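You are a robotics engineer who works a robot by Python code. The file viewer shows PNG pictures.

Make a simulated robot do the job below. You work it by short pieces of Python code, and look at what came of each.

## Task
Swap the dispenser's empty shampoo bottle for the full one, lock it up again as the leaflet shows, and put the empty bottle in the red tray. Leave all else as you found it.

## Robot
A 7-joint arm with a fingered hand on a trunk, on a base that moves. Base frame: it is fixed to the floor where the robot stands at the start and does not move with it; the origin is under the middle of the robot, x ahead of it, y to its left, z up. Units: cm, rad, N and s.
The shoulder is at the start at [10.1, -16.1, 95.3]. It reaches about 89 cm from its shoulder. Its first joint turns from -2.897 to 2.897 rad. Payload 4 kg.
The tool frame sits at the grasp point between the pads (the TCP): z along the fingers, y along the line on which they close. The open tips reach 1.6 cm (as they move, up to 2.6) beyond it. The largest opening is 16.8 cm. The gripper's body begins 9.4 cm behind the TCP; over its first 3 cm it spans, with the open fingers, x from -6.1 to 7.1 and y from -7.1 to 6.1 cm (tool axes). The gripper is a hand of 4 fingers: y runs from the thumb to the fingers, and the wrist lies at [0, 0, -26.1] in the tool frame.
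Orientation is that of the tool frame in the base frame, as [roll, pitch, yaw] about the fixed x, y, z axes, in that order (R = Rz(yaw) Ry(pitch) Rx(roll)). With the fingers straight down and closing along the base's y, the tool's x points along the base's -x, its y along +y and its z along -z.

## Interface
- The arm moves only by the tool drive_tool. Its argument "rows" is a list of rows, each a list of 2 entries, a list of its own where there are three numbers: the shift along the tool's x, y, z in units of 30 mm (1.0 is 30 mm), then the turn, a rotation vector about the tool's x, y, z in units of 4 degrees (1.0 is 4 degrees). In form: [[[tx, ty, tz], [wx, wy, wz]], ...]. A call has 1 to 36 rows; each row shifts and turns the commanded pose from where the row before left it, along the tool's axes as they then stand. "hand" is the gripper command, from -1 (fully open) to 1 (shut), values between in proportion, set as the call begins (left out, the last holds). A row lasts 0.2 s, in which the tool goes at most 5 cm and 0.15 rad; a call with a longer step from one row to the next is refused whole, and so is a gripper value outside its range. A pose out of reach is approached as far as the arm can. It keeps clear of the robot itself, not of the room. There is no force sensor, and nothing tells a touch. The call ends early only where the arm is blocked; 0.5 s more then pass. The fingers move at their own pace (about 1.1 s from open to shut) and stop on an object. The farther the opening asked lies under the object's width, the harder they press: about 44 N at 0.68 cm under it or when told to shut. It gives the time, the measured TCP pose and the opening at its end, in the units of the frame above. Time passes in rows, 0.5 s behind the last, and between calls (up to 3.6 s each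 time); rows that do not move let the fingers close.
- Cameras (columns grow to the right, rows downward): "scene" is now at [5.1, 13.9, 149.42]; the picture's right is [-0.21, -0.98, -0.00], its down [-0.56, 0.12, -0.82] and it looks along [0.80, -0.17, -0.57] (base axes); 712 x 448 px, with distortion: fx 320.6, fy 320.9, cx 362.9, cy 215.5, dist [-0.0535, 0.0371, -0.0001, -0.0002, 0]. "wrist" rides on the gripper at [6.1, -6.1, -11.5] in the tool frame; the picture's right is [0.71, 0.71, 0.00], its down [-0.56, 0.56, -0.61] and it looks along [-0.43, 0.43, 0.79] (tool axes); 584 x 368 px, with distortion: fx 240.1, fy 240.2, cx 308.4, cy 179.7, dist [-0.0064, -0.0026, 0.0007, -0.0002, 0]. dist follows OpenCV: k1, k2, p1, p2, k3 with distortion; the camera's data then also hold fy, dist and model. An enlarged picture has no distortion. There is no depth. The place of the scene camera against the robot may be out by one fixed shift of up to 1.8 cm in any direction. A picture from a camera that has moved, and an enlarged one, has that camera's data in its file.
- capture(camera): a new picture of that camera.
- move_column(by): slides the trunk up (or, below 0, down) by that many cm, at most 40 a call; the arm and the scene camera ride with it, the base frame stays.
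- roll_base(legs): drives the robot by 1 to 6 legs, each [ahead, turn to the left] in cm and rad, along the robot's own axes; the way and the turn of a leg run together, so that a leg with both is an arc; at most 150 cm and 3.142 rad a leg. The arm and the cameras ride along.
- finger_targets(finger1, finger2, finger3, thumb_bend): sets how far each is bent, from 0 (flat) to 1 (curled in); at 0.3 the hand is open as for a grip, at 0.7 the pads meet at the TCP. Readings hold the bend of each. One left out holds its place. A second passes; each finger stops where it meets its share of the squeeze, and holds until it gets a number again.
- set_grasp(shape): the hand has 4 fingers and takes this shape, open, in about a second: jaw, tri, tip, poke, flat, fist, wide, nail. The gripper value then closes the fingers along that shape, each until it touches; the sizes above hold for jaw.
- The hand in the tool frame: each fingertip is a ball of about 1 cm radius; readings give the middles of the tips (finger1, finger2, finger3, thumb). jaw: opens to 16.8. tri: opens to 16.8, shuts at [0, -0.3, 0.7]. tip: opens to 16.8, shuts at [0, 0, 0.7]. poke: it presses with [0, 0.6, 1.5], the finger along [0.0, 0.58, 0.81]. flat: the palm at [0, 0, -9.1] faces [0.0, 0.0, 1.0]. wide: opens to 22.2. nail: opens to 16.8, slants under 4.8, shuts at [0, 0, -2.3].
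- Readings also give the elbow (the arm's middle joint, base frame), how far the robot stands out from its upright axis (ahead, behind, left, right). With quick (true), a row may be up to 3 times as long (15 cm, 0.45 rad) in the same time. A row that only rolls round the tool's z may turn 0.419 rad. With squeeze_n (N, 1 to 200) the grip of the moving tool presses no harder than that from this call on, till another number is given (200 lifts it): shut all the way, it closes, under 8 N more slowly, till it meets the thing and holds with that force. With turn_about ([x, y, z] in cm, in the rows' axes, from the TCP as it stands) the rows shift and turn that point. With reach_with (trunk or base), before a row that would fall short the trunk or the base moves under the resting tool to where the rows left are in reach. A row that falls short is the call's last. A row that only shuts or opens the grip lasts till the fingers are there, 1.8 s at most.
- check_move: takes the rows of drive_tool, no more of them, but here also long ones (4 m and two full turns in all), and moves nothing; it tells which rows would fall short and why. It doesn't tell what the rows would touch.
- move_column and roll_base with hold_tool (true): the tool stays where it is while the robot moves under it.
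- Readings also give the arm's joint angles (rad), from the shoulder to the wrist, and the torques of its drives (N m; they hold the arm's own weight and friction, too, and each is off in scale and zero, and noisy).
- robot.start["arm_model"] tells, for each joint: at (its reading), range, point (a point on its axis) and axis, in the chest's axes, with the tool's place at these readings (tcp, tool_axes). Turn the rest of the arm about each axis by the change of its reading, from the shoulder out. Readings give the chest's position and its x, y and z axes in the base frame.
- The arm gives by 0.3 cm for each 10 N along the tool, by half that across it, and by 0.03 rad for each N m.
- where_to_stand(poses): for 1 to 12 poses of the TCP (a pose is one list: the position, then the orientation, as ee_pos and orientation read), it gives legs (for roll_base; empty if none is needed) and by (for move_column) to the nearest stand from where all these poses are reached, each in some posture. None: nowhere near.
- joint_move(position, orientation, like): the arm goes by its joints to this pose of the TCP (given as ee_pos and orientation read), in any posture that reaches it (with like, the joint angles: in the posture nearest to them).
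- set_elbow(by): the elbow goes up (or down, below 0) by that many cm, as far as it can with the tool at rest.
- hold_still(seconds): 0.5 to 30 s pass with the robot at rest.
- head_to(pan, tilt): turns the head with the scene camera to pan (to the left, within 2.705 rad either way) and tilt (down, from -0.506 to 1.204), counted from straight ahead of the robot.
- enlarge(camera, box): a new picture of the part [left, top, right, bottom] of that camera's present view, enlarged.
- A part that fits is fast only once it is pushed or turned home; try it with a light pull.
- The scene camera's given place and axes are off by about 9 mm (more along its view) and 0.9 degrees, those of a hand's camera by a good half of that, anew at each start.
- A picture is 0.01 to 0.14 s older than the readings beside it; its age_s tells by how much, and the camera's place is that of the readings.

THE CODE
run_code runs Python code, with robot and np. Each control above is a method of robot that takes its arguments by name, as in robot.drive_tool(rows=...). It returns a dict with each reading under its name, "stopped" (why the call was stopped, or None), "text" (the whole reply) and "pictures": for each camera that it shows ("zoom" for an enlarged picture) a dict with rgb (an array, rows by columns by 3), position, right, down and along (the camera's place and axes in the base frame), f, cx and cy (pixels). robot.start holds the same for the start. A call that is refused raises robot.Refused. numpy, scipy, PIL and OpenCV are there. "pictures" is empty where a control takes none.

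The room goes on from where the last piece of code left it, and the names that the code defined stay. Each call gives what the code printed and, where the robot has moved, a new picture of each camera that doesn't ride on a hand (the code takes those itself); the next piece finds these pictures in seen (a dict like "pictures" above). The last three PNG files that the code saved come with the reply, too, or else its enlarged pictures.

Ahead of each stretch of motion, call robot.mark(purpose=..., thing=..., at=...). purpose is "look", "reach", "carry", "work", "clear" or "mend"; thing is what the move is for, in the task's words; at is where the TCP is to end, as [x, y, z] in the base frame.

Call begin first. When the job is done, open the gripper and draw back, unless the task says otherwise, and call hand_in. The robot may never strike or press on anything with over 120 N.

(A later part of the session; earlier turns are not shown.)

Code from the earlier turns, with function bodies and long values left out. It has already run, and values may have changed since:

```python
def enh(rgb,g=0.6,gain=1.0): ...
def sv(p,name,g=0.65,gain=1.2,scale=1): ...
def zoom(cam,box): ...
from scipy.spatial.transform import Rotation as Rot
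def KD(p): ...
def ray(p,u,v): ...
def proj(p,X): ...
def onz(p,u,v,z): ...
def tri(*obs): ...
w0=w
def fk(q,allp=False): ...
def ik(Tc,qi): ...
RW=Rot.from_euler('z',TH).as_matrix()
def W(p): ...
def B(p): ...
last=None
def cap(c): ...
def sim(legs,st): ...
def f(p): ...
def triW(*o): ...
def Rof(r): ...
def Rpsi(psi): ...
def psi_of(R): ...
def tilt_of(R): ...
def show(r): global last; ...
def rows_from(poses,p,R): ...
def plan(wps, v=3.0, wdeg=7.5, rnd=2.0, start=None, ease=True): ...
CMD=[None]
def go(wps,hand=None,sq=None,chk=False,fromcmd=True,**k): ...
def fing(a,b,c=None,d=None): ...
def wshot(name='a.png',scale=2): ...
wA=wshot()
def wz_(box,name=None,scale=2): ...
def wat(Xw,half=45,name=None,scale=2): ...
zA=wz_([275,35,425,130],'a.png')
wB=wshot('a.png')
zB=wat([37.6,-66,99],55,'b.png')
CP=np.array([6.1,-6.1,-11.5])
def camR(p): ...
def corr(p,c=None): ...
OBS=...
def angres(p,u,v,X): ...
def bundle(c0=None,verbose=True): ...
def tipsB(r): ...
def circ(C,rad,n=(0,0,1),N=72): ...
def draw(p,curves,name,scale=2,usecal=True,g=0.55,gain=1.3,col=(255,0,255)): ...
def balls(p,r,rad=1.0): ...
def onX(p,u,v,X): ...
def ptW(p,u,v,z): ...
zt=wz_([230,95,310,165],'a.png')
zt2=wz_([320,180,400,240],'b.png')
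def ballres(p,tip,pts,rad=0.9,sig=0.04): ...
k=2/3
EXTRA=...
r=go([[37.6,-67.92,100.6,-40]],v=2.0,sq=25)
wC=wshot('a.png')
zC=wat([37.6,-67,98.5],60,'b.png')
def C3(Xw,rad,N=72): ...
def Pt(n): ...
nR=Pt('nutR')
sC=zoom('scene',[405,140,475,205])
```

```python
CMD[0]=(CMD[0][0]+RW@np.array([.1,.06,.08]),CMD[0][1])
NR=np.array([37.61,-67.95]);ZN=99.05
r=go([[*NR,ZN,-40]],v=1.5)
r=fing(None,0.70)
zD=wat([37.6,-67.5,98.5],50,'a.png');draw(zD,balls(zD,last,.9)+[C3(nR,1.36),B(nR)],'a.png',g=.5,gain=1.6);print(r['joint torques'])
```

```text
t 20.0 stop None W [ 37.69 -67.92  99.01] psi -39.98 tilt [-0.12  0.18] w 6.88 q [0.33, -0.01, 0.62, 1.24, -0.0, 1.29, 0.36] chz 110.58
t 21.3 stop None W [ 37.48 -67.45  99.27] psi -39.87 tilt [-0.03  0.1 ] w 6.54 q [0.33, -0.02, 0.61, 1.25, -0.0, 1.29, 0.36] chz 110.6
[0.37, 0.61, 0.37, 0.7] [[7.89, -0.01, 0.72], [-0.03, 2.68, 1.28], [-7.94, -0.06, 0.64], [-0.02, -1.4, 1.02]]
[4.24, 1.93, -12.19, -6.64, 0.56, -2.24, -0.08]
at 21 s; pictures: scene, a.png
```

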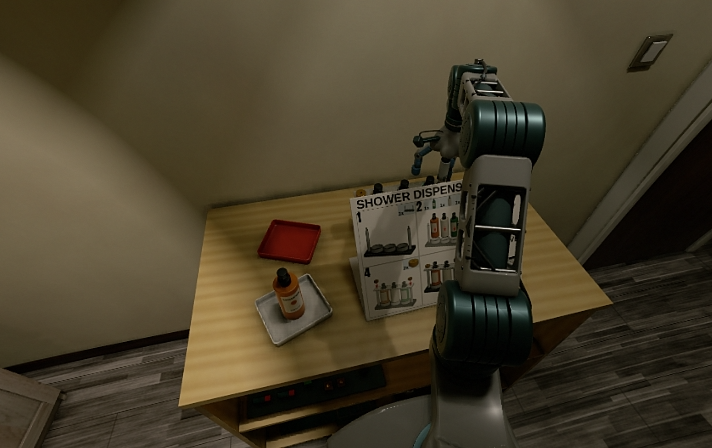

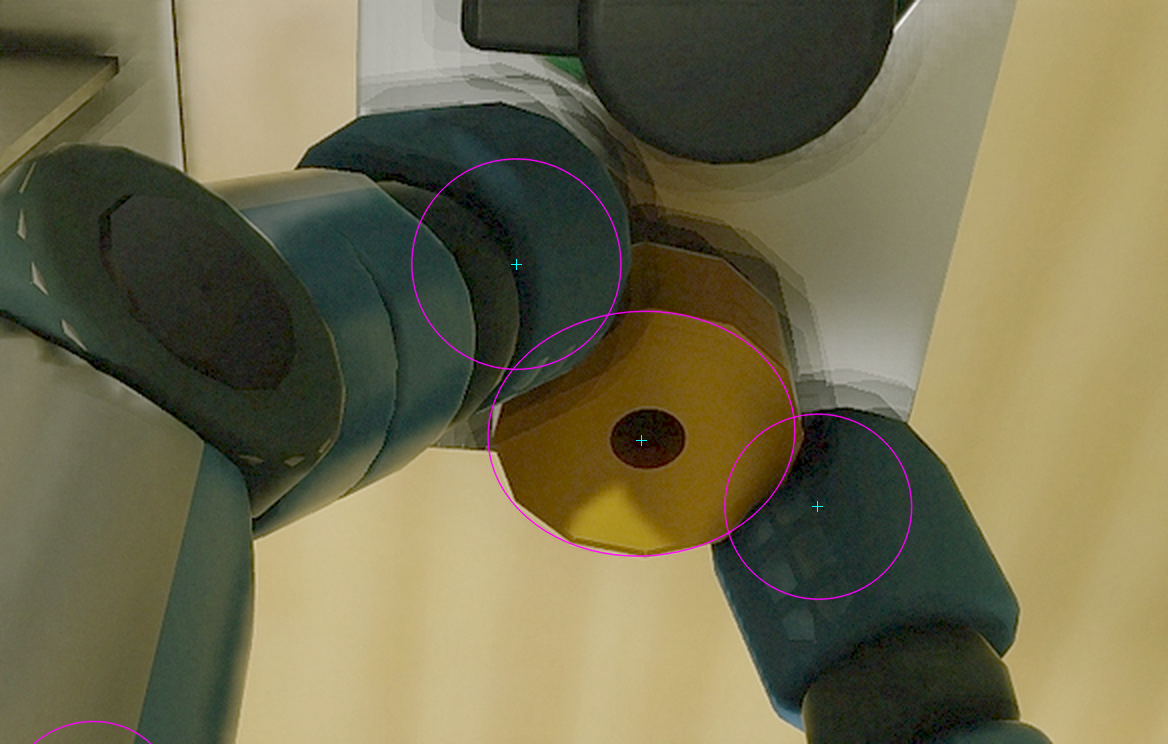

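```python
def fing(f1=None,f2=None,f3=None,th=None):
    kw={k:v for k,v in dict(finger1=f1,finger2=f2,finger3=f3,thumb_bend=th).items() if v is not None}
    r=show(robot.finger_targets(**kw));print('  ',r['bend'],r['fingertips'],'tq',r['joint torques']);return r
robot.mark(purpose='work',thing='right nut',at=B([*NR,ZN]).tolist())
r=fing(th=0.65)
zD=wat([37.6,-67.5,98.5],50);draw(zD,balls(zD,last,.9)+[C3(nR,1.36),B(nR)],'a.png',g=.5,gain=1.6)
```

```text
t 22.5 stop None W [ 37.68 -67.99  99.2 ] psi -39.87 tilt [ 0.11 -0.01] w 6.79 q [0.33, -0.02, 0.61, 1.24, -0.0, 1.28, 0.36] chz 110.51
   [0.37, 0.62, 0.37, 0.65] [[7.89, -0.01, 0.72], [0.01, 2.47, 1.14], [-7.94, -0.06, 0.64], [0.09, -2.56, 0.93]] tq [1.02, 0.58, -12.51, -4.92, 0.16, 0.33, 0.06]
at 23 s; pictures: scene, a.png
```

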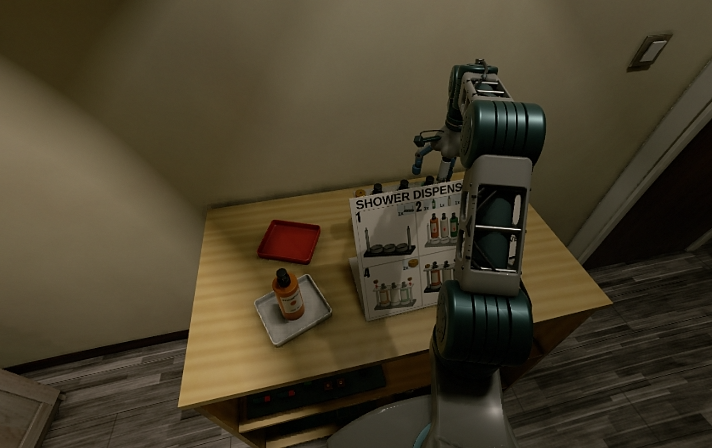

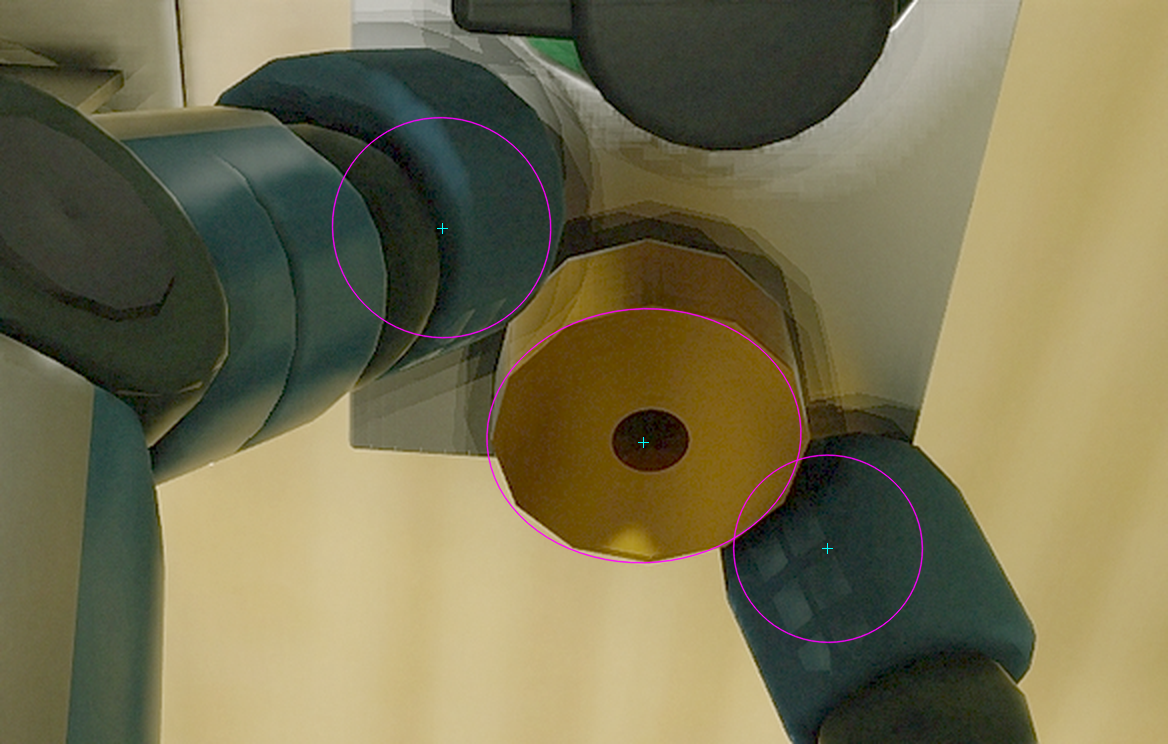

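```python
def fs(r): print('  ',r['bend'],r['fingertips'],'tq',r['joint torques'])
r=go([[*NR,99.48,-40]],v=0.3);fs(r)
r=show(robot.hold_still(seconds=0.5));fs(r)
zD2=wat([37.6,-67.5,98.5],50);draw(zD2,balls(zD2,last,.9)+[C3(nR,1.36),B(nR)],'a.png',g=.5,gain=1.6)
```

```text
t 23.6 stop None W [ 37.53 -67.94  99.4 ] psi -40.04 tilt [-0.16  0.13] w 6.68 q [0.33, -0.01, 0.61, 1.24, -0.0, 1.3, 0.36] chz 110.5
   [0.37, 0.61, 0.37, 0.65] [[7.89, -0.01, 0.72], [0.02, 2.49, 1.36], [-7.94, -0.06, 0.64], [0.14, -2.2, 0.8]] tq [-0.02, 0.29, -13.82, -5.94, 0.01, 0.1, 0.04]
t 24.1 stop None W [ 37.53 -67.92  99.39] psi -40.04 tilt [-0.16  0.13] w 6.67 q [0.33, -0.01, 0.61, 1.24, -0.0, 1.3, 0.36] chz 110.51
   [0.37, 0.61, 0.37, 0.65] [[7.89, -0.01, 0.72], [0.02, 2.49, 1.36], [-7.94, -0.06, 0.64], [-0.04, -2.06, 0.69]] tq [0.05, 0.17, -14.4, -5.99, 0.01, -0.14, 0.04]
at 24 s; pictures: scene, a.png
```

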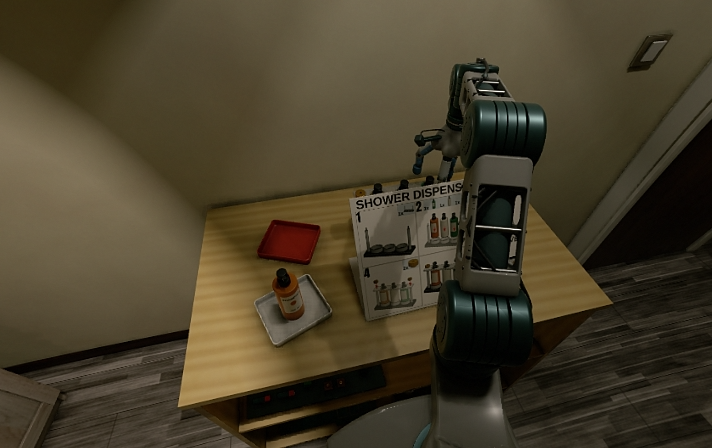

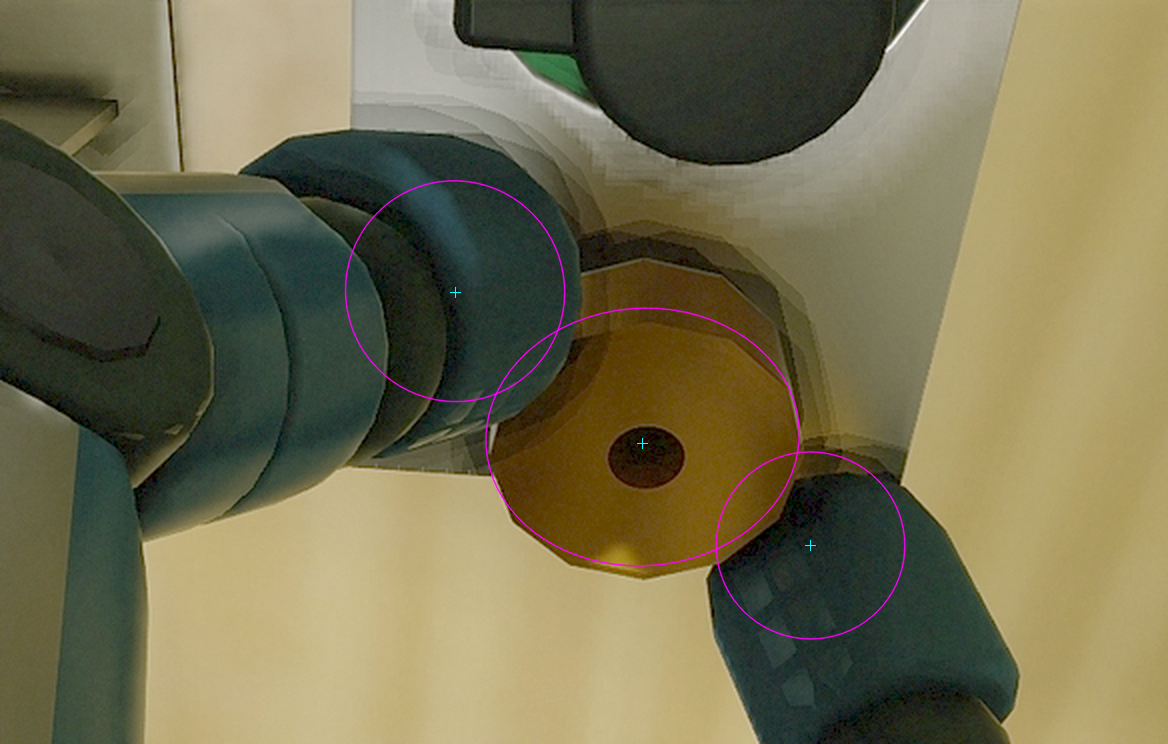

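```python
r=fing(f2=0.60)
r=go([[*NR,99.5,-40]],sq=44);fs(r)
r=fing(f2=0.67,th=0.67)
def nutpic(name='a.png',c=None,half=50):
    c=nR if c is None else c
    z=wat(c+np.array([0,0,0]),half);draw(z,balls(z,last,.9)+[C3(c,1.36),B(c)],name,g=.5,gain=1.6);return z
zD3=nutpic()
```

```text
t 25.5 stop None W [ 37.54 -67.93  99.4 ] psi -40.04 tilt [-0.16  0.13] w 6.67 q [0.33, -0.01, 0.61, 1.24, -0.0, 1.3, 0.36] chz 110.5
   [0.37, 0.58, 0.37, 0.65] [[7.89, -0.01, 0.72], [0.02, 3.38, 0.94], [-7.94, -0.06, 0.64], [-0.04, -2.06, 0.69]] tq [0.36, 0.04, -13.78, -5.97, 0.1, -0.19, -0.01]
t 26.2 stop None W [ 37.51 -67.9   99.42] psi -40.04 tilt [-0.16  0.13] w 6.64 q [0.33, -0.01, 0.61, 1.24, -0.0, 1.3, 0.36] chz 110.51
   [0.37, 0.6, 0.37, 0.66] [[7.89, -0.01, 0.72], [0.0, 3.0, 0.76], [-7.94, -0.06, 0.64], [0.01, -2.04, 0.67]] tq [0.7, 0.32, -13.99, -6.32, -0.02, -0.28, 0.08]
t 27.5 stop None W [ 37.58 -67.98  99.5 ] psi -40.04 tilt [-0.03  0.1 ] w 6.49 q [0.33, -0.01, 0.61, 1.24, -0.0, 1.3, 0.36] chz 110.5
   [0.37, 0.63, 0.37, 0.65] [[7.89, -0.01, 0.72], [0.0, 2.35, 1.07], [-7.94, -0.06, 0.64], [-0.06, -1.37, 0.19]] tq [0.9, 0.41, -13.5, -5.21, 0.16, -0.09, -0.02]
at 27 s; pictures: scene, a.png
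```

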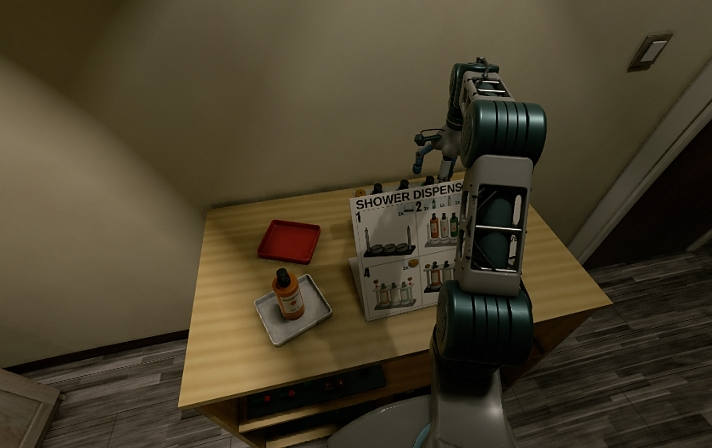

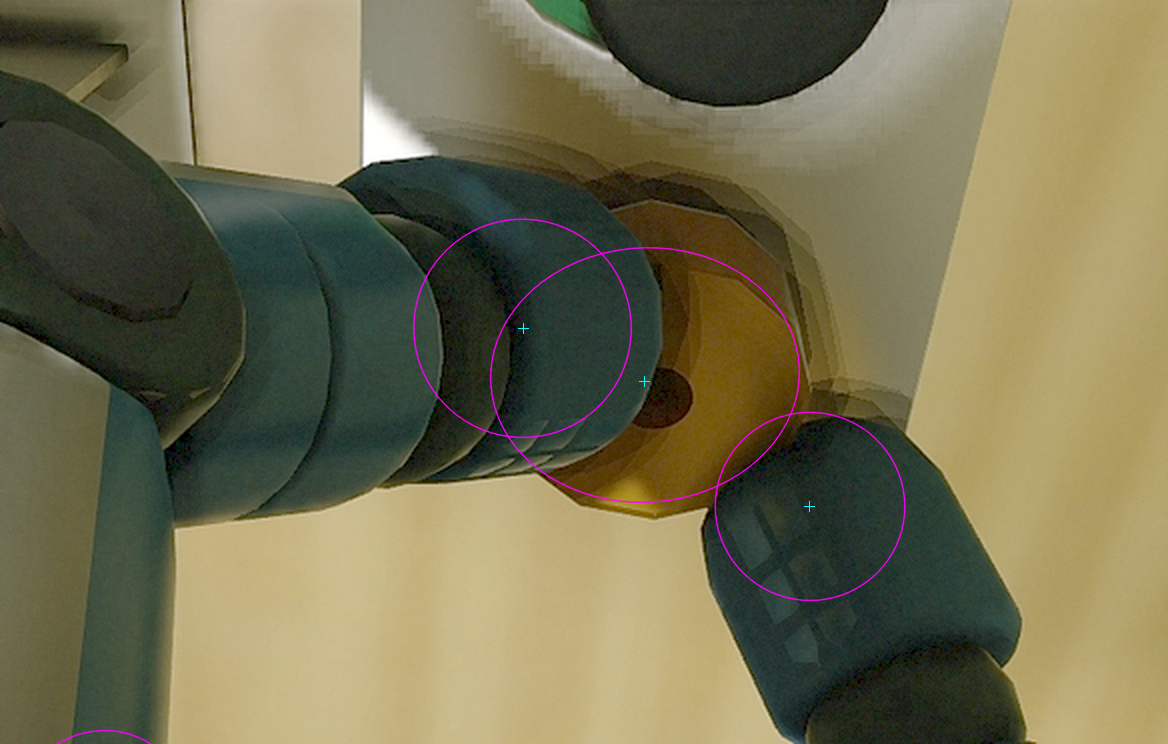

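```python
allv=[wA,wB,wC,w0]
RCT=Rot.from_matrix(np.array([v['R'].T@camR(v) for v in allv])).mean().as_matrix();print(RCT.round(4))
a_=np.sqrt(.5);el=np.arcsin(0.6142)
RCT=np.array([[a_,-a_*np.cos(el),-a_*np.sin(el)],[a_,a_*np.cos(el),a_*np.sin(el)],[0,-np.sin(el),np.cos(el)]]);print(RCT.round(4))
def intool(p):
    q=dict(p);q['position']=CP.copy();q['right'],q['down'],q['along']=RCT.T;return corr(q)
def tpt(p,u,v,zt): return onz(intool(p),u,v,zt)
for nm,z,u,v in [('C',zC,625,471),('D1',zD,650,440),('D2',zD2,646,457),('D3',zD3,654,398)]:
    for top in (98.4,98.55,98.7):
        t=tpt(z,u/2,v/2,z['p'][2]-top);print(nm,top,t,W(z['p']+z['R']@t))
for nm,z,u,v in [('A',zA,373,567),('B',zB,641,531)]:
    for top in (98.4,98.55,98.7):
        t=tpt(z,u/2,v/2,z['p'][2]-top);print(nm,top,t,W(z['p']+z['R']@t))
sD=zoom('scene',[405,140,475,205]);sv(sD,'b.png',scale=2)
```

```text
[[ 0.71 -0.56 -0.43]
 [ 0.71  0.56  0.43]
 [-0.   -0.61  0.79]]
[[ 0.71 -0.56 -0.43]
 [ 0.71  0.56  0.43]
 [ 0.   -0.61  0.79]]
C 98.4 [-0.37  0.11  2.28] [ 37.54 -68.17  98.4 ]
C 98.55 [-0.31  0.04  2.13] [ 37.53 -68.07  98.55]
C 98.7 [-0.24 -0.04  1.98] [ 37.52 -67.98  98.7 ]
D1 98.4 [-0.25  0.23  0.8 ] [ 37.69 -68.33  98.4 ]
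D1 98.55 [-0.18  0.14  0.65] [ 37.68 -68.22  98.55]
D1 98.7 [-0.11  0.06  0.5 ] [ 37.66 -68.12  98.7 ]
D2 98.4 [-0.08  0.3   0.99] [ 37.7  -68.17  98.4 ]
D2 98.55 [-0.01  0.22  0.84] [ 37.68 -68.07  98.55]
D2 98.7 [0.06 0.14 0.69] [ 37.67 -67.96  98.7 ]
D3 98.4 [-0.11  0.29  1.1 ] [ 37.73 -68.25  98.4 ]
D3 98.55 [-0.04  0.21  0.95] [ 37.72 -68.14  98.55]
D3 98.7 [0.03 0.13 0.8 ] [ 37.7  -68.04  98.7 ]
A 98.4 [ 0.08  1.49 14.11] [ 37.72 -68.09  98.39]
A 98.55 [ 0.11  1.44 13.96] [ 37.67 -68.05  98.55]
A 98.7 [ 0.14  1.4  13.81] [ 37.62 -68.02  98.7 ]
B 98.4 [-0.22  0.32  7.22] [ 37.66 -68.19  98.4 ]
B 98.55 [-0.17  0.26  7.07] [ 37.66 -68.11  98.55]
B 98.7 [-0.12  0.21  6.92] [ 37.66 -68.04  98.7 ]
at 27 s; pictures: b.png
```

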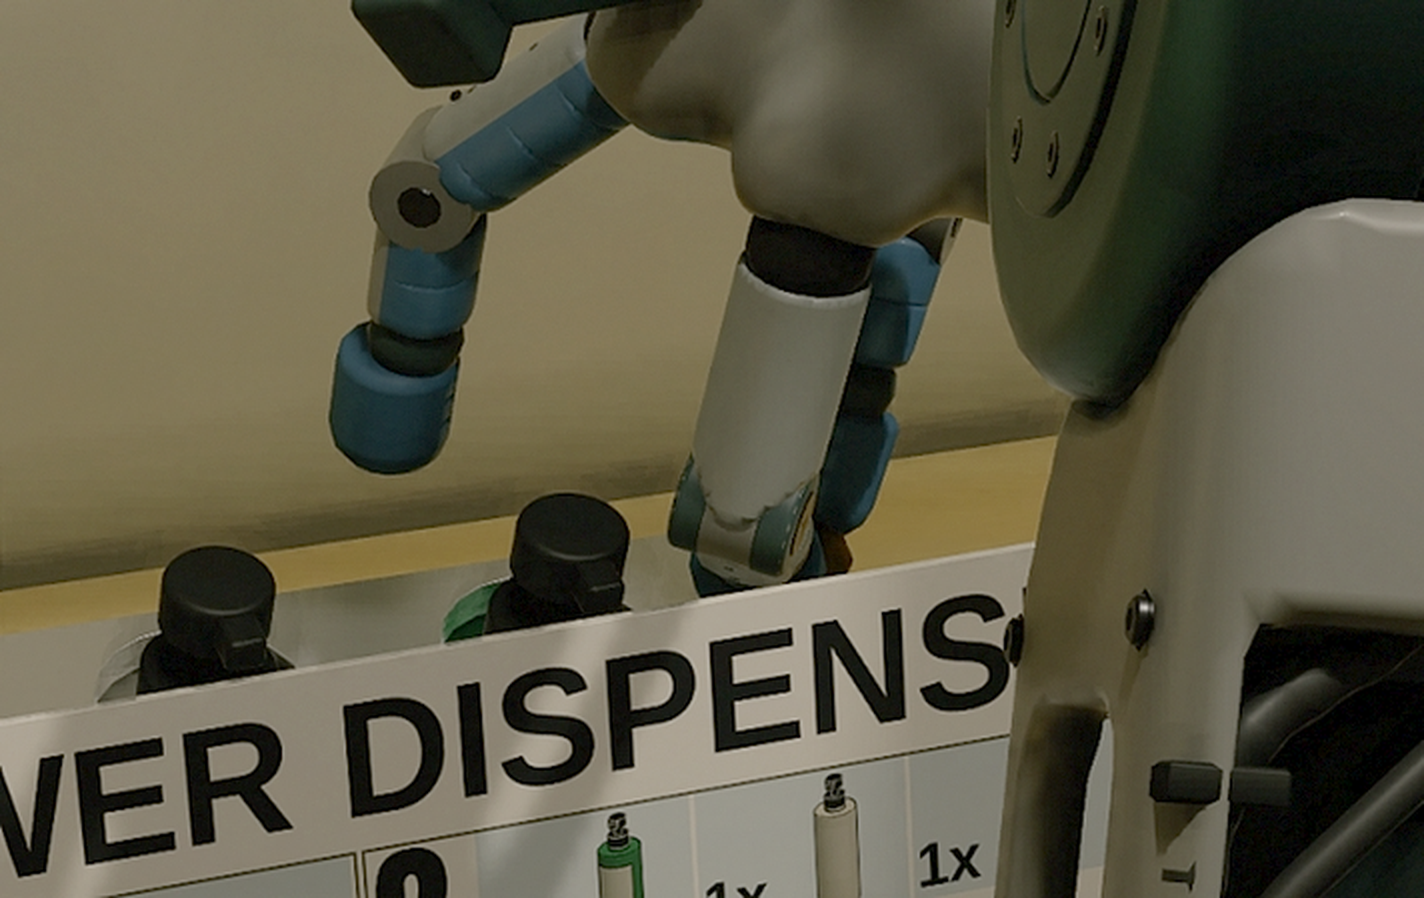

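```python
robot.mark(purpose='mend',thing='right nut',at=B([37.7,-68.08,99.2]).tolist())
r=fing(f2=0.62,th=0.62)
NR=np.array([37.72,-68.08]);nR=np.r_[NR,98.6]
r=go([[*NR,99.24,-40]],v=0.5);fs(r)
r=fing(f2=0.68,th=0.68)
zD4=nutpic()
```

```text
t 28.7 stop None W [ 37.56 -67.98  99.3 ] psi -40.04 tilt [-0.16  0.13] w 6.63 q [0.33, -0.01, 0.61, 1.23, -0.0, 1.3, 0.36] chz 110.5
   [0.37, 0.63, 0.37, 0.62] [[7.89, -0.01, 0.72], [-0.02, 2.18, 0.96], [-7.94, -0.06, 0.64], [0.1, -2.04, 0.2]] tq [-0.77, -0.04, -13.77, -5.57, -0.12, 0.62, 0.03]
t 29.5 stop None W [ 37.65 -68.13  99.31] psi -40.04 tilt [-0.07  0.06] w 6.62 q [0.34, -0.01, 0.62, 1.23, -0.0, 1.3, 0.36] chz 110.51
   [0.37, 0.63, 0.37, 0.62] [[7.89, -0.01, 0.72], [-0.04, 2.08, 1.03], [-7.94, -0.06, 0.64], [0.08, -1.94, 0.2]] tq [-0.75, 0.0, -12.8, -4.88, -0.14, 0.39, 0.06]
t 30.8 stop None W [ 37.84 -68.23  99.66] psi -40.21 tilt [ 0.44 -0.15] w 6.67 q [0.34, -0.01, 0.62, 1.22, -0.0, 1.3, 0.36] chz 110.49
   [0.37, 0.7, 0.37, 0.62] [[7.89, -0.01, 0.72], [0.04, 1.19, 0.28], [-7.94, -0.06, 0.64], [-0.05, -2.12, 0.37]] tq [-0.61, -0.35, -9.26, -1.58, -0.07, 2.17, -0.01]
at 31 s; pictures: scene, a.png
```

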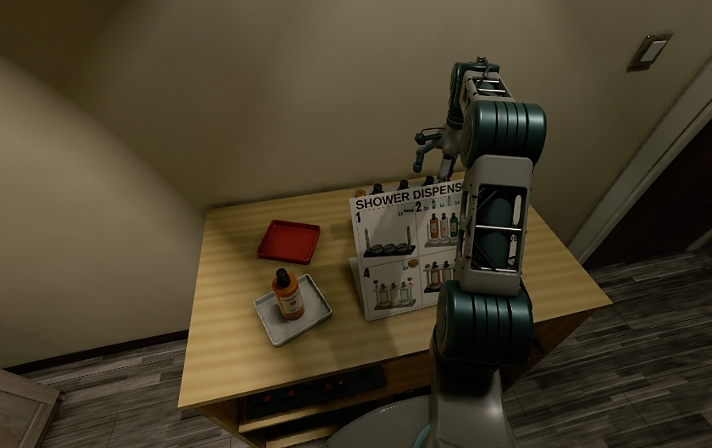

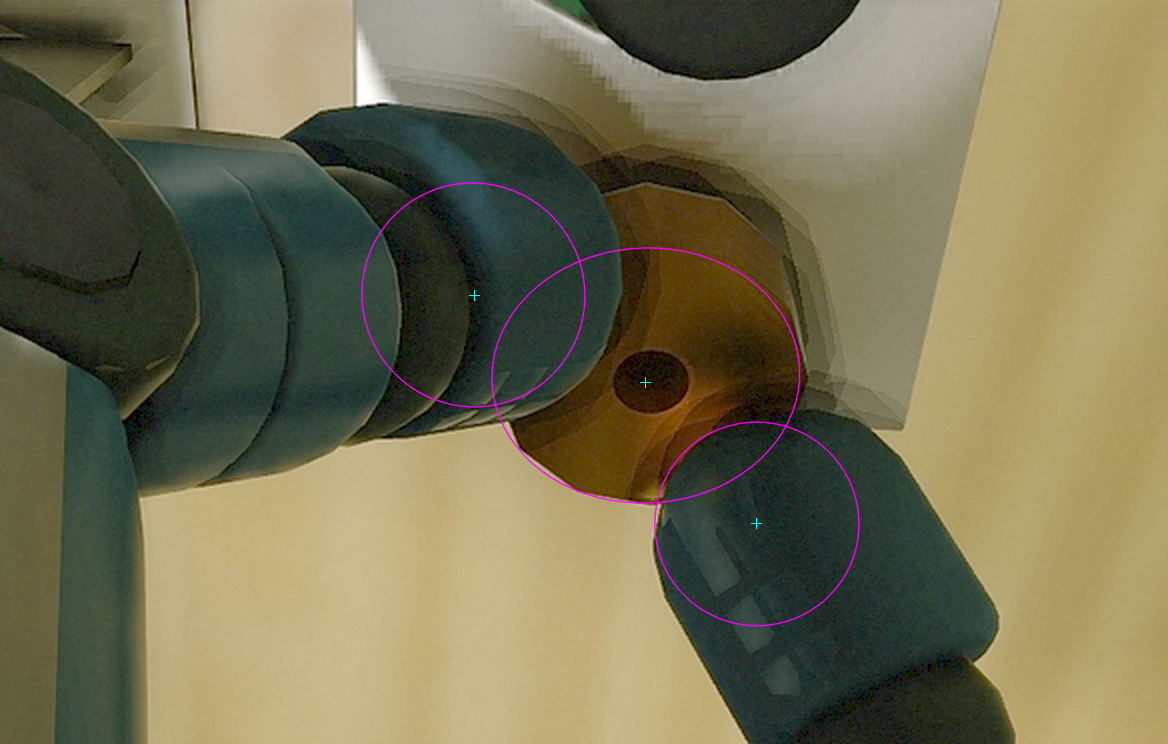

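```python
r=fing(f2=0.57,th=0.57)
r=go([[*NR,99.12,-40]],v=0.3);fs(r)
zD5=nutpic()
```

```text
t 32.2 stop None W [ 37.63 -68.06  99.25] psi -40.04 tilt [-0.12  0.18] w 7.28 q [0.34, -0.01, 0.62, 1.23, -0.0, 1.29, 0.36] chz 110.5
   [0.37, 0.56, 0.37, 0.56] [[7.89, -0.01, 0.72], [-0.04, 3.91, 0.58], [-7.94, -0.06, 0.64], [0.07, -3.92, 0.77]] tq [-0.01, 0.05, -14.08, -5.88, -0.05, 0.08, 0.03]
t 32.5 stop None W [ 37.69 -68.    99.14] psi -40.04 tilt [-0.12  0.18] w 7.28 q [0.34, -0.01, 0.62, 1.23, -0.0, 1.29, 0.36] chz 110.51
   [0.37, 0.56, 0.37, 0.56] [[7.89, -0.01, 0.72], [-0.03, 3.88, 0.71], [-7.94, -0.06, 0.64], [0.07, -3.92, 0.77]] tq [0.0, 0.37, -14.25, -5.65, 0.01, -0.01, 0.02]
at 33 s; pictures: scene, a.png
```

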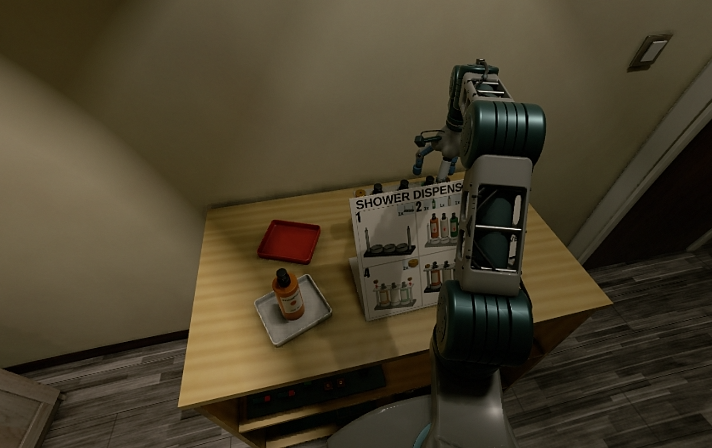

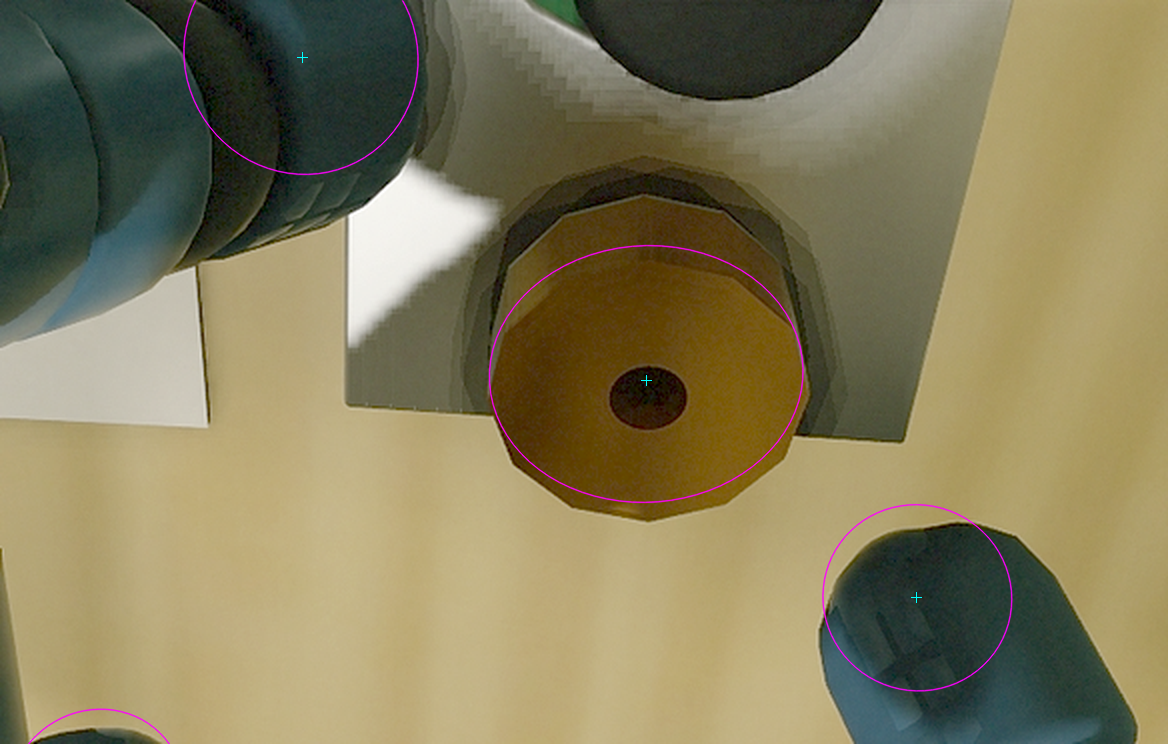

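```python
def rigid(p):
    q=dict(p);q['position']=p['p']+p['R']@CP;q['right'],q['down'],q['along']=(p['R']@RCT).T;return q
def mixp(p):
    if 'p' not in p: return p
    a=rigid(p);q=dict(p);q['position']=(a['position']+np.array(p['position']))/2
    q['right'],q['down'],q['along']=Rot.from_matrix(np.array([camR(a),camR(p)])).mean().as_matrix().T;return q
def ballres(p,tip,pts,rad=0.9,sig=0.04):
    C=p['p']+p['R']@np.array(tip);pr=rigid(p)
    def e(c,PT):
        q=corr(pr,c);out=[]
        for u,v in pts:
            o,d=ray(q,u/2,v/2);x=C-o;out.append((np.linalg.norm(x-d*(x@d))-rad)/sig)
        return np.array(out)
    return e
EXTRA[:]=[ballres(zt2,(0,3.72,.68),[(337,220),(350,183),(410,118),(450,103),(490,99)],sig=.06),ballres(zt,(0,-3.72,.68),[(770,500),(740,540),(710,563)],sig=.08),
 ballres(w0,(-9.3,0,.7),[(700*k,678*k)],sig=.08),ballres(w0,(0,9.3,.7),[(1178*k,677*k),(1149*k,705*k)],sig=.1),
 ballres(w0,(0,-9.3,.7),[(607*k,180*k)],sig=.08),ballres(w0,(9.3,0,.7),[(1307*k,195*k)],sig=.08),
 ballres(zD5,(0,3.89,.70),[(828,605),(845,568),(880,538),(915,529)],sig=.06)]
for n in OBS: OBS[n]=[(mixp(p),u,v) for p,u,v in OBS[n]]
CAL=bundle()
def nutpic(name='a.png',c=None,half=50):
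    c=nR if c is None else c
    z=wat(c,half);draw(rigid(z),balls(rigid(z),last,.9)+[C3(c,1.36),B(c)],name,g=.5,gain=1.6);return z
for top in (98.4,98.55,98.7):
    z=zD5;t=tpt(z,648/2,397/2,z['p'][2]-top);print(top,t,W(z['p']+z['R']@t))
robot.mark(purpose='work',thing='right nut',at=B([*NR,99.1]).tolist())
r=fing(f2=0.69,th=0.69)
r=show(robot.hold_still(seconds=0.5));fs(r)
zD6=nutpic()
```

```text
cal [-0.55 -0.12 -0.6   0.03  0.08 -0.17] sd [0.05 0.07 0.09 0.17 0.11 0.18] cost 9.759885169712504
nutR [ 37.61 -67.99  98.54] [0.02, 0.03, 0.04]
pump3 [ 37.63 -63.36  99.83] [0.01, 0.04, 0.04]
plBR [ 40.39 -69.49  96.9 ] [0.01, 0.02, 0.02]
footR [ 30.66 -81.19  82.39] [0.04, 0.02, 0.02, 0.01]
tabBR [  58.55 -101.5    82.24] [0.24, 0.23, 0.08]
leafBR [ 11.73 -81.64  82.69] [0.08, 0.08]
98.4 [-0.03  0.11  0.74] [ 37.76 -68.09  98.4 ]
98.55 [0.04 0.03 0.59] [ 37.74 -67.98  98.55]
98.7 [ 0.11 -0.05  0.44] [ 37.73 -67.88  98.7 ]
t 33.8 stop None W [ 37.55 -67.77  99.31] psi -39.81 tilt [ 0.07 -0.06] w 6.49 q [0.33, -0.02, 0.61, 1.25, -0.0, 1.28, 0.36] chz 110.52
   [0.37, 0.6, 0.37, 0.7] [[7.89, -0.01, 0.72], [-0.03, 2.71, 1.3], [-7.94, -0.06, 0.64], [-0.03, -1.33, 0.82]] tq [4.08, 1.9, -12.82, -6.55, 0.63, -1.9, 0.0]
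t 34.6 stop None W [ 38.15 -68.41 100.2 ] psi -40.28 tilt [ 1.05 -0.14] w 6.53 q [0.34, -0.01, 0.62, 1.2, -0.01, 1.31, 0.37] chz 110.48
   [0.37, 0.66, 0.37, 0.7] [[7.89, -0.01, 0.72], [0.04, 1.57, 0.97], [-7.94, -0.06, 0.64], [0.02, -1.41, 0.95]] tq [-1.46, -0.39, -2.66, 3.09, -0.26, 4.1, 0.0]
at 35 s; pictures: scene, a.png
```

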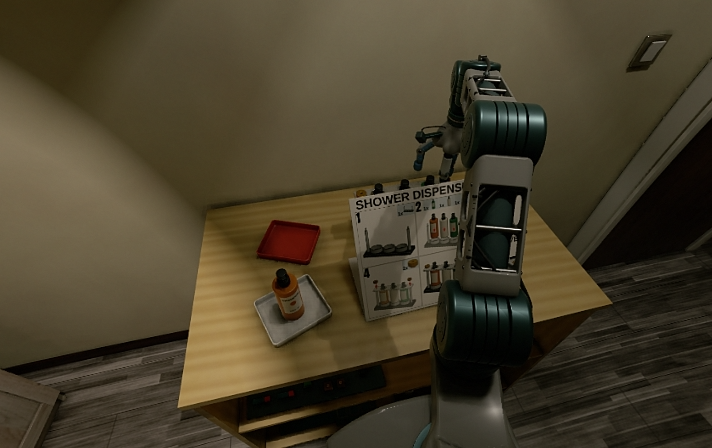

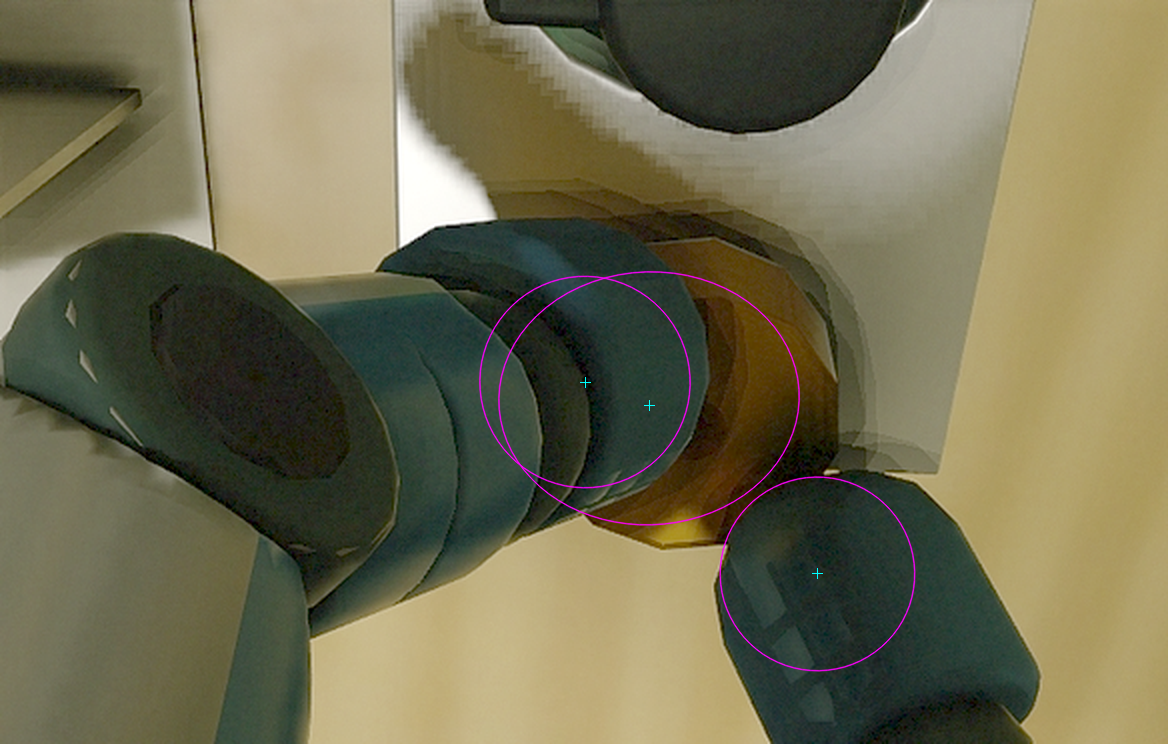

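```python
robot.mark(purpose='mend',thing='right nut',at=B([*NR,99.1]).tolist())
r=fing(f2=0.57,th=0.57)
zD7=nutpic();wshot('b.png')
sD2=zoom('scene',[345,140,475,215]);sv(sD2,'c.png',scale=2)
```

```text
t 36.1 stop None W [ 37.71 -68.02  99.08] psi -40.10 tilt [-0.07  0.06] w 7.5 q [0.34, -0.01, 0.62, 1.24, -0.0, 1.29, 0.36] chz 110.57
   [0.37, 0.52, 0.37, 0.55] [[7.89, -0.01, 0.72], [0.05, 4.63, 1.07], [-7.94, -0.06, 0.64], [0.01, -4.32, 0.72]] tq [0.46, 0.75, -13.82, -6.14, -0.07, 0.13, 0.07]
at 36 s; pictures: scene, a.png, b.png, c.png
```

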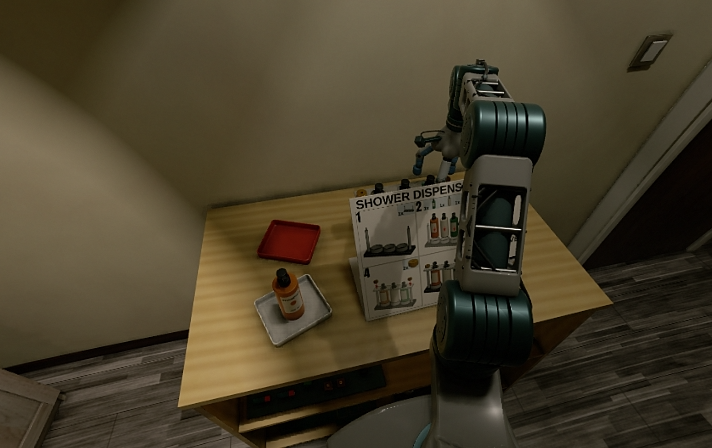

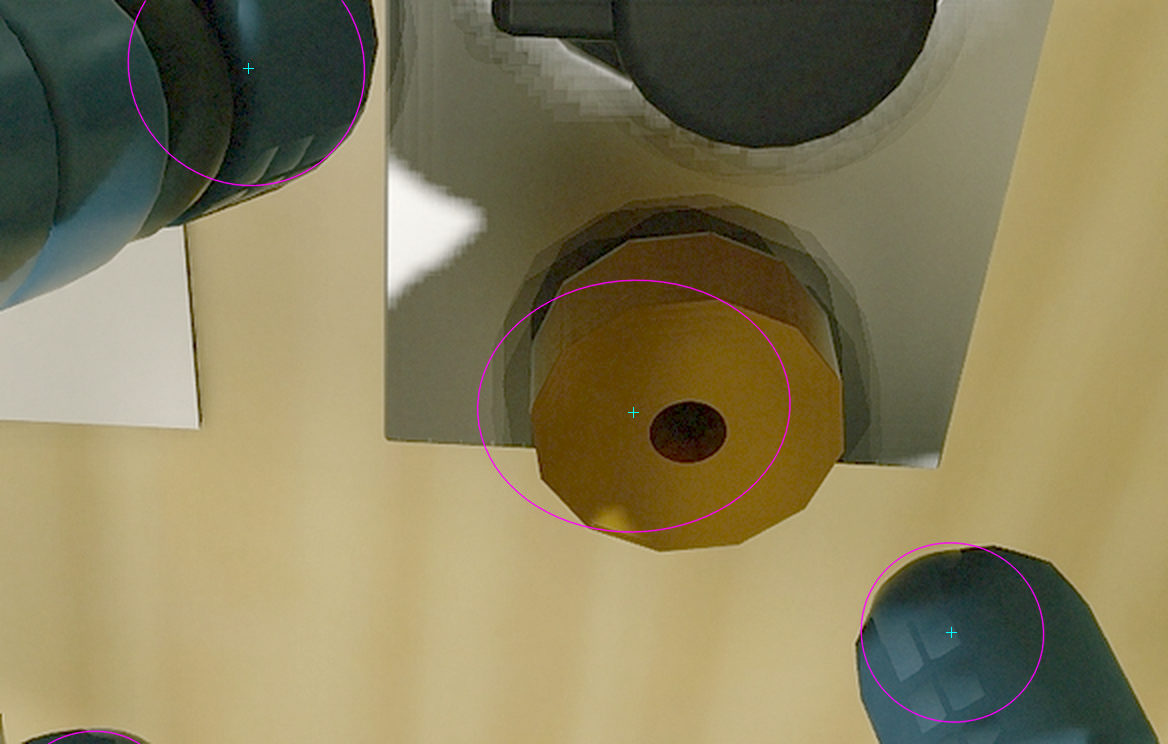

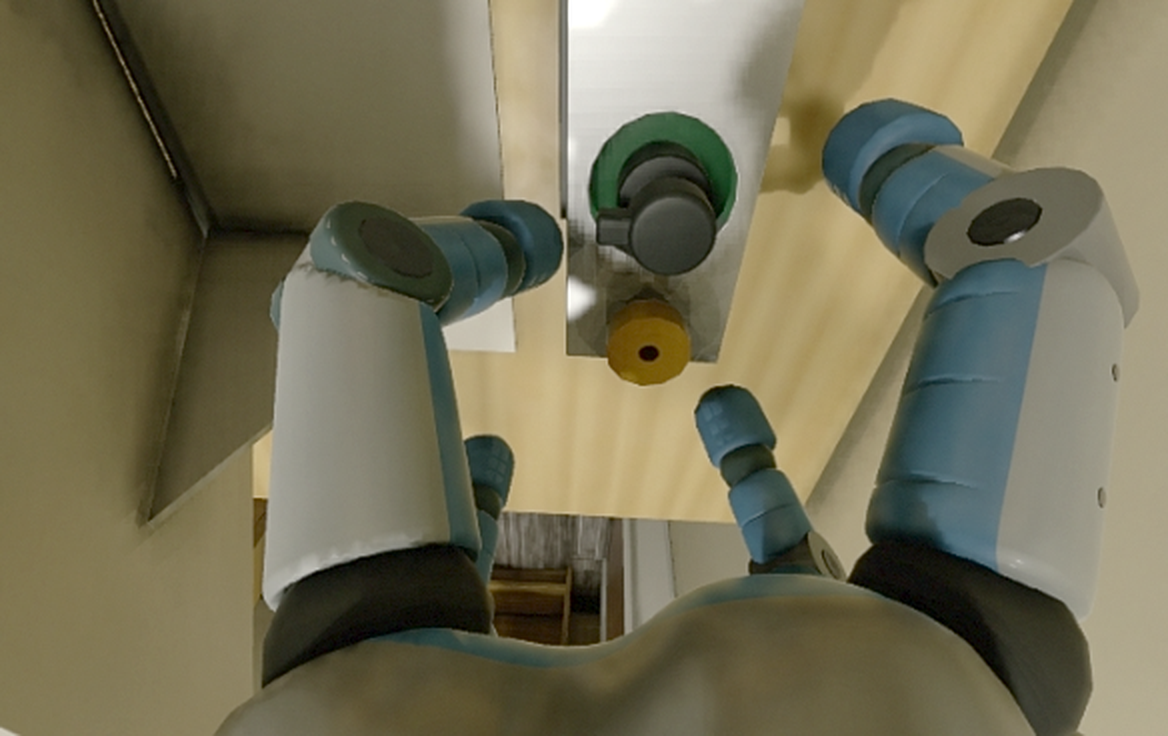

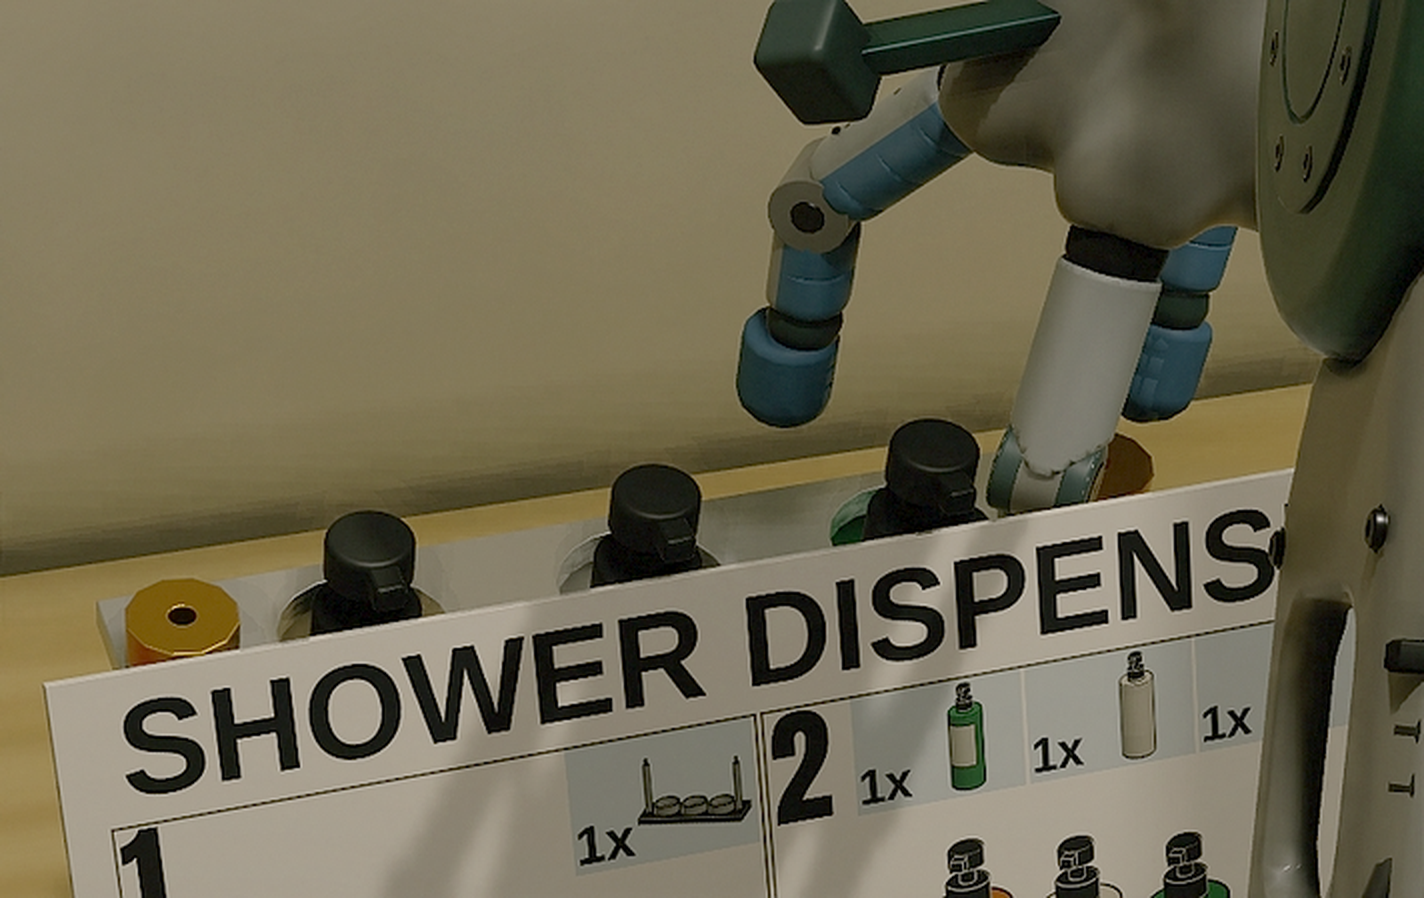

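```python
def loc(z,u,v,top):
    t=tpt(z,u/2,v/2,z['p'][2]-top);X=W(z['p']+z['R']@t);print('tool',t,'W',X);return X
nR=loc(zD7,687,431,98.54);NR=nR[:2]
print(loc(zD7,385,438,96.9),loc(zD7,938,467,96.9))
cs=np.array([tpt(zD7,u/2,v/2,zD7['p'][2]-98.54) for u,v in [(531,413),(540,478),(590,527),(662,551),(740,544),(806,508),(843,450),(842,378),(798,327),(720,298)]])
cw=np.array([W(zD7['p']+zD7['R']@t) for t in cs])-nR;print(np.degrees(np.arctan2(cw[:,1],cw[:,0]))%30,np.hypot(cw[:,0],cw[:,1]))
r=go([[*NR,98.97,-40]],v=0.5,sq=7);fs(r)
robot.mark(purpose='work',thing='right nut',at=B([*NR,99.0]).tolist())
r=fing(f2=0.68,th=0.68)
zD8=nutpic()
```

```text
tool [0.13 0.57 0.54] W [ 38.23 -68.29  98.54]
tool [-2.86 -0.52  2.18] W [ 35.46 -69.87  96.9 ]
tool [0.85 3.68 2.18] W [ 41.07 -69.74  96.89]
[ 35.46 -69.87  96.9 ] [ 41.07 -69.74  96.89]
[26.93 27.28 27.66 27.92 27.61 26.96 26.49 28.68 26.06 26.14] [1.39 1.41 1.4  1.41 1.42 1.43 1.41 1.44 1.42 1.41]
t 37.1 stop None W [ 38.11 -68.27  99.1 ] psi -40.10 tilt [-0.16  0.13] w 7.31 q [0.33, -0.01, 0.64, 1.2, -0.0, 1.3, 0.36] chz 110.6
   [0.37, 0.56, 0.37, 0.56] [[7.89, -0.01, 0.72], [-0.06, 3.97, 0.6], [-7.94, -0.06, 0.64], [-0.02, -3.86, 0.57]] tq [-0.2, 0.27, -14.48, -5.95, -0.02, 0.07, 0.03]
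t 38.4 stop None W [ 38.1  -68.26  99.11] psi -40.10 tilt [-0.16  0.13] w 6.94 q [0.33, -0.01, 0.64, 1.2, -0.0, 1.3, 0.36] chz 110.6
   [0.37, 0.58, 0.37, 0.63] [[7.89, -0.01, 0.72], [0.04, 3.46, 0.98], [-7.94, -0.06, 0.64], [0.01, -2.87, 1.01]] tq [0.16, 0.39, -14.11, -5.98, -0.05, 0.07, 0.07]
at 38 s; pictures: scene, a.png
```

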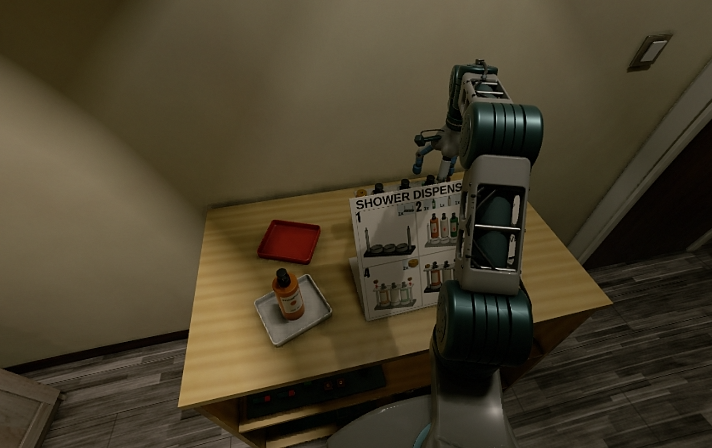

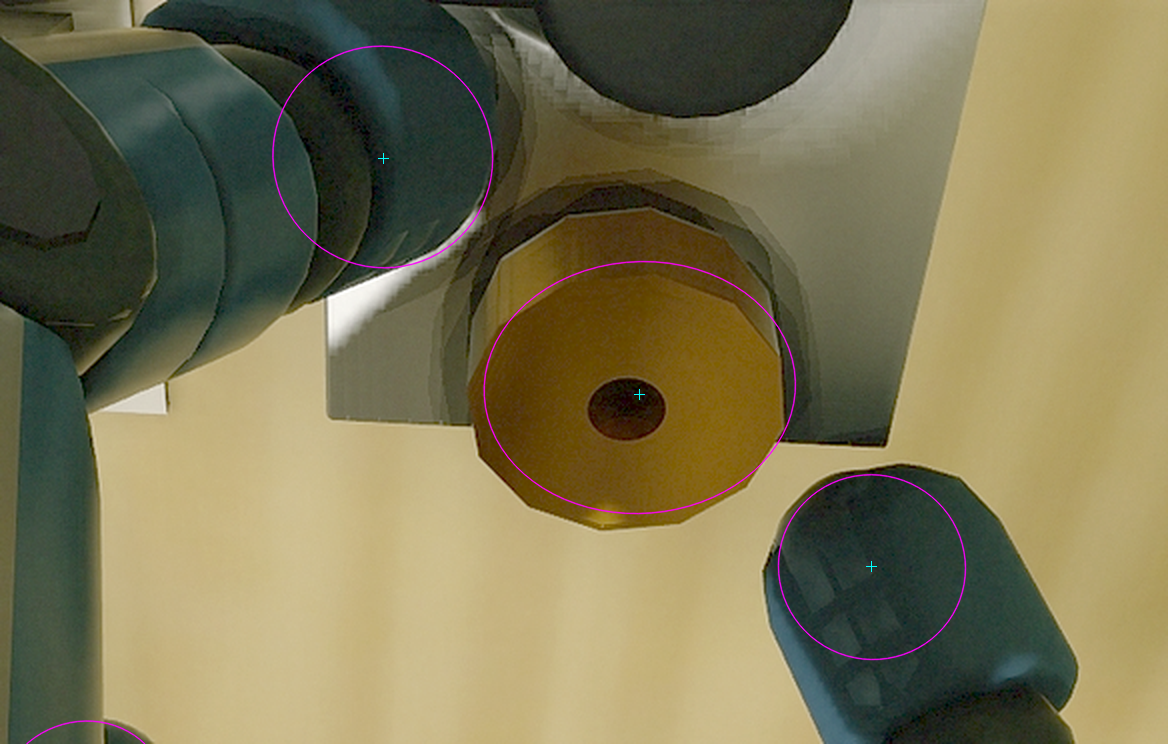

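```python
r=show(robot.hold_still(seconds=1.0));fs(r)
zD9=nutpic()
```

```text
t 39.4 stop None W [ 38.13 -68.21  99.12] psi -40.10 tilt [-0.16  0.13] w 6.64 q [0.33, -0.01, 0.64, 1.2, -0.0, 1.3, 0.36] chz 110.59
   [0.37, 0.59, 0.37, 0.67] [[7.89, -0.01, 0.72], [0.05, 3.0, 1.06], [-7.94, -0.06, 0.64], [0.04, -1.93, 0.92]] tq [0.22, 0.12, -14.42, -6.19, 0.09, -0.66, -0.02]
at 39 s; pictures: scene, a.png
```

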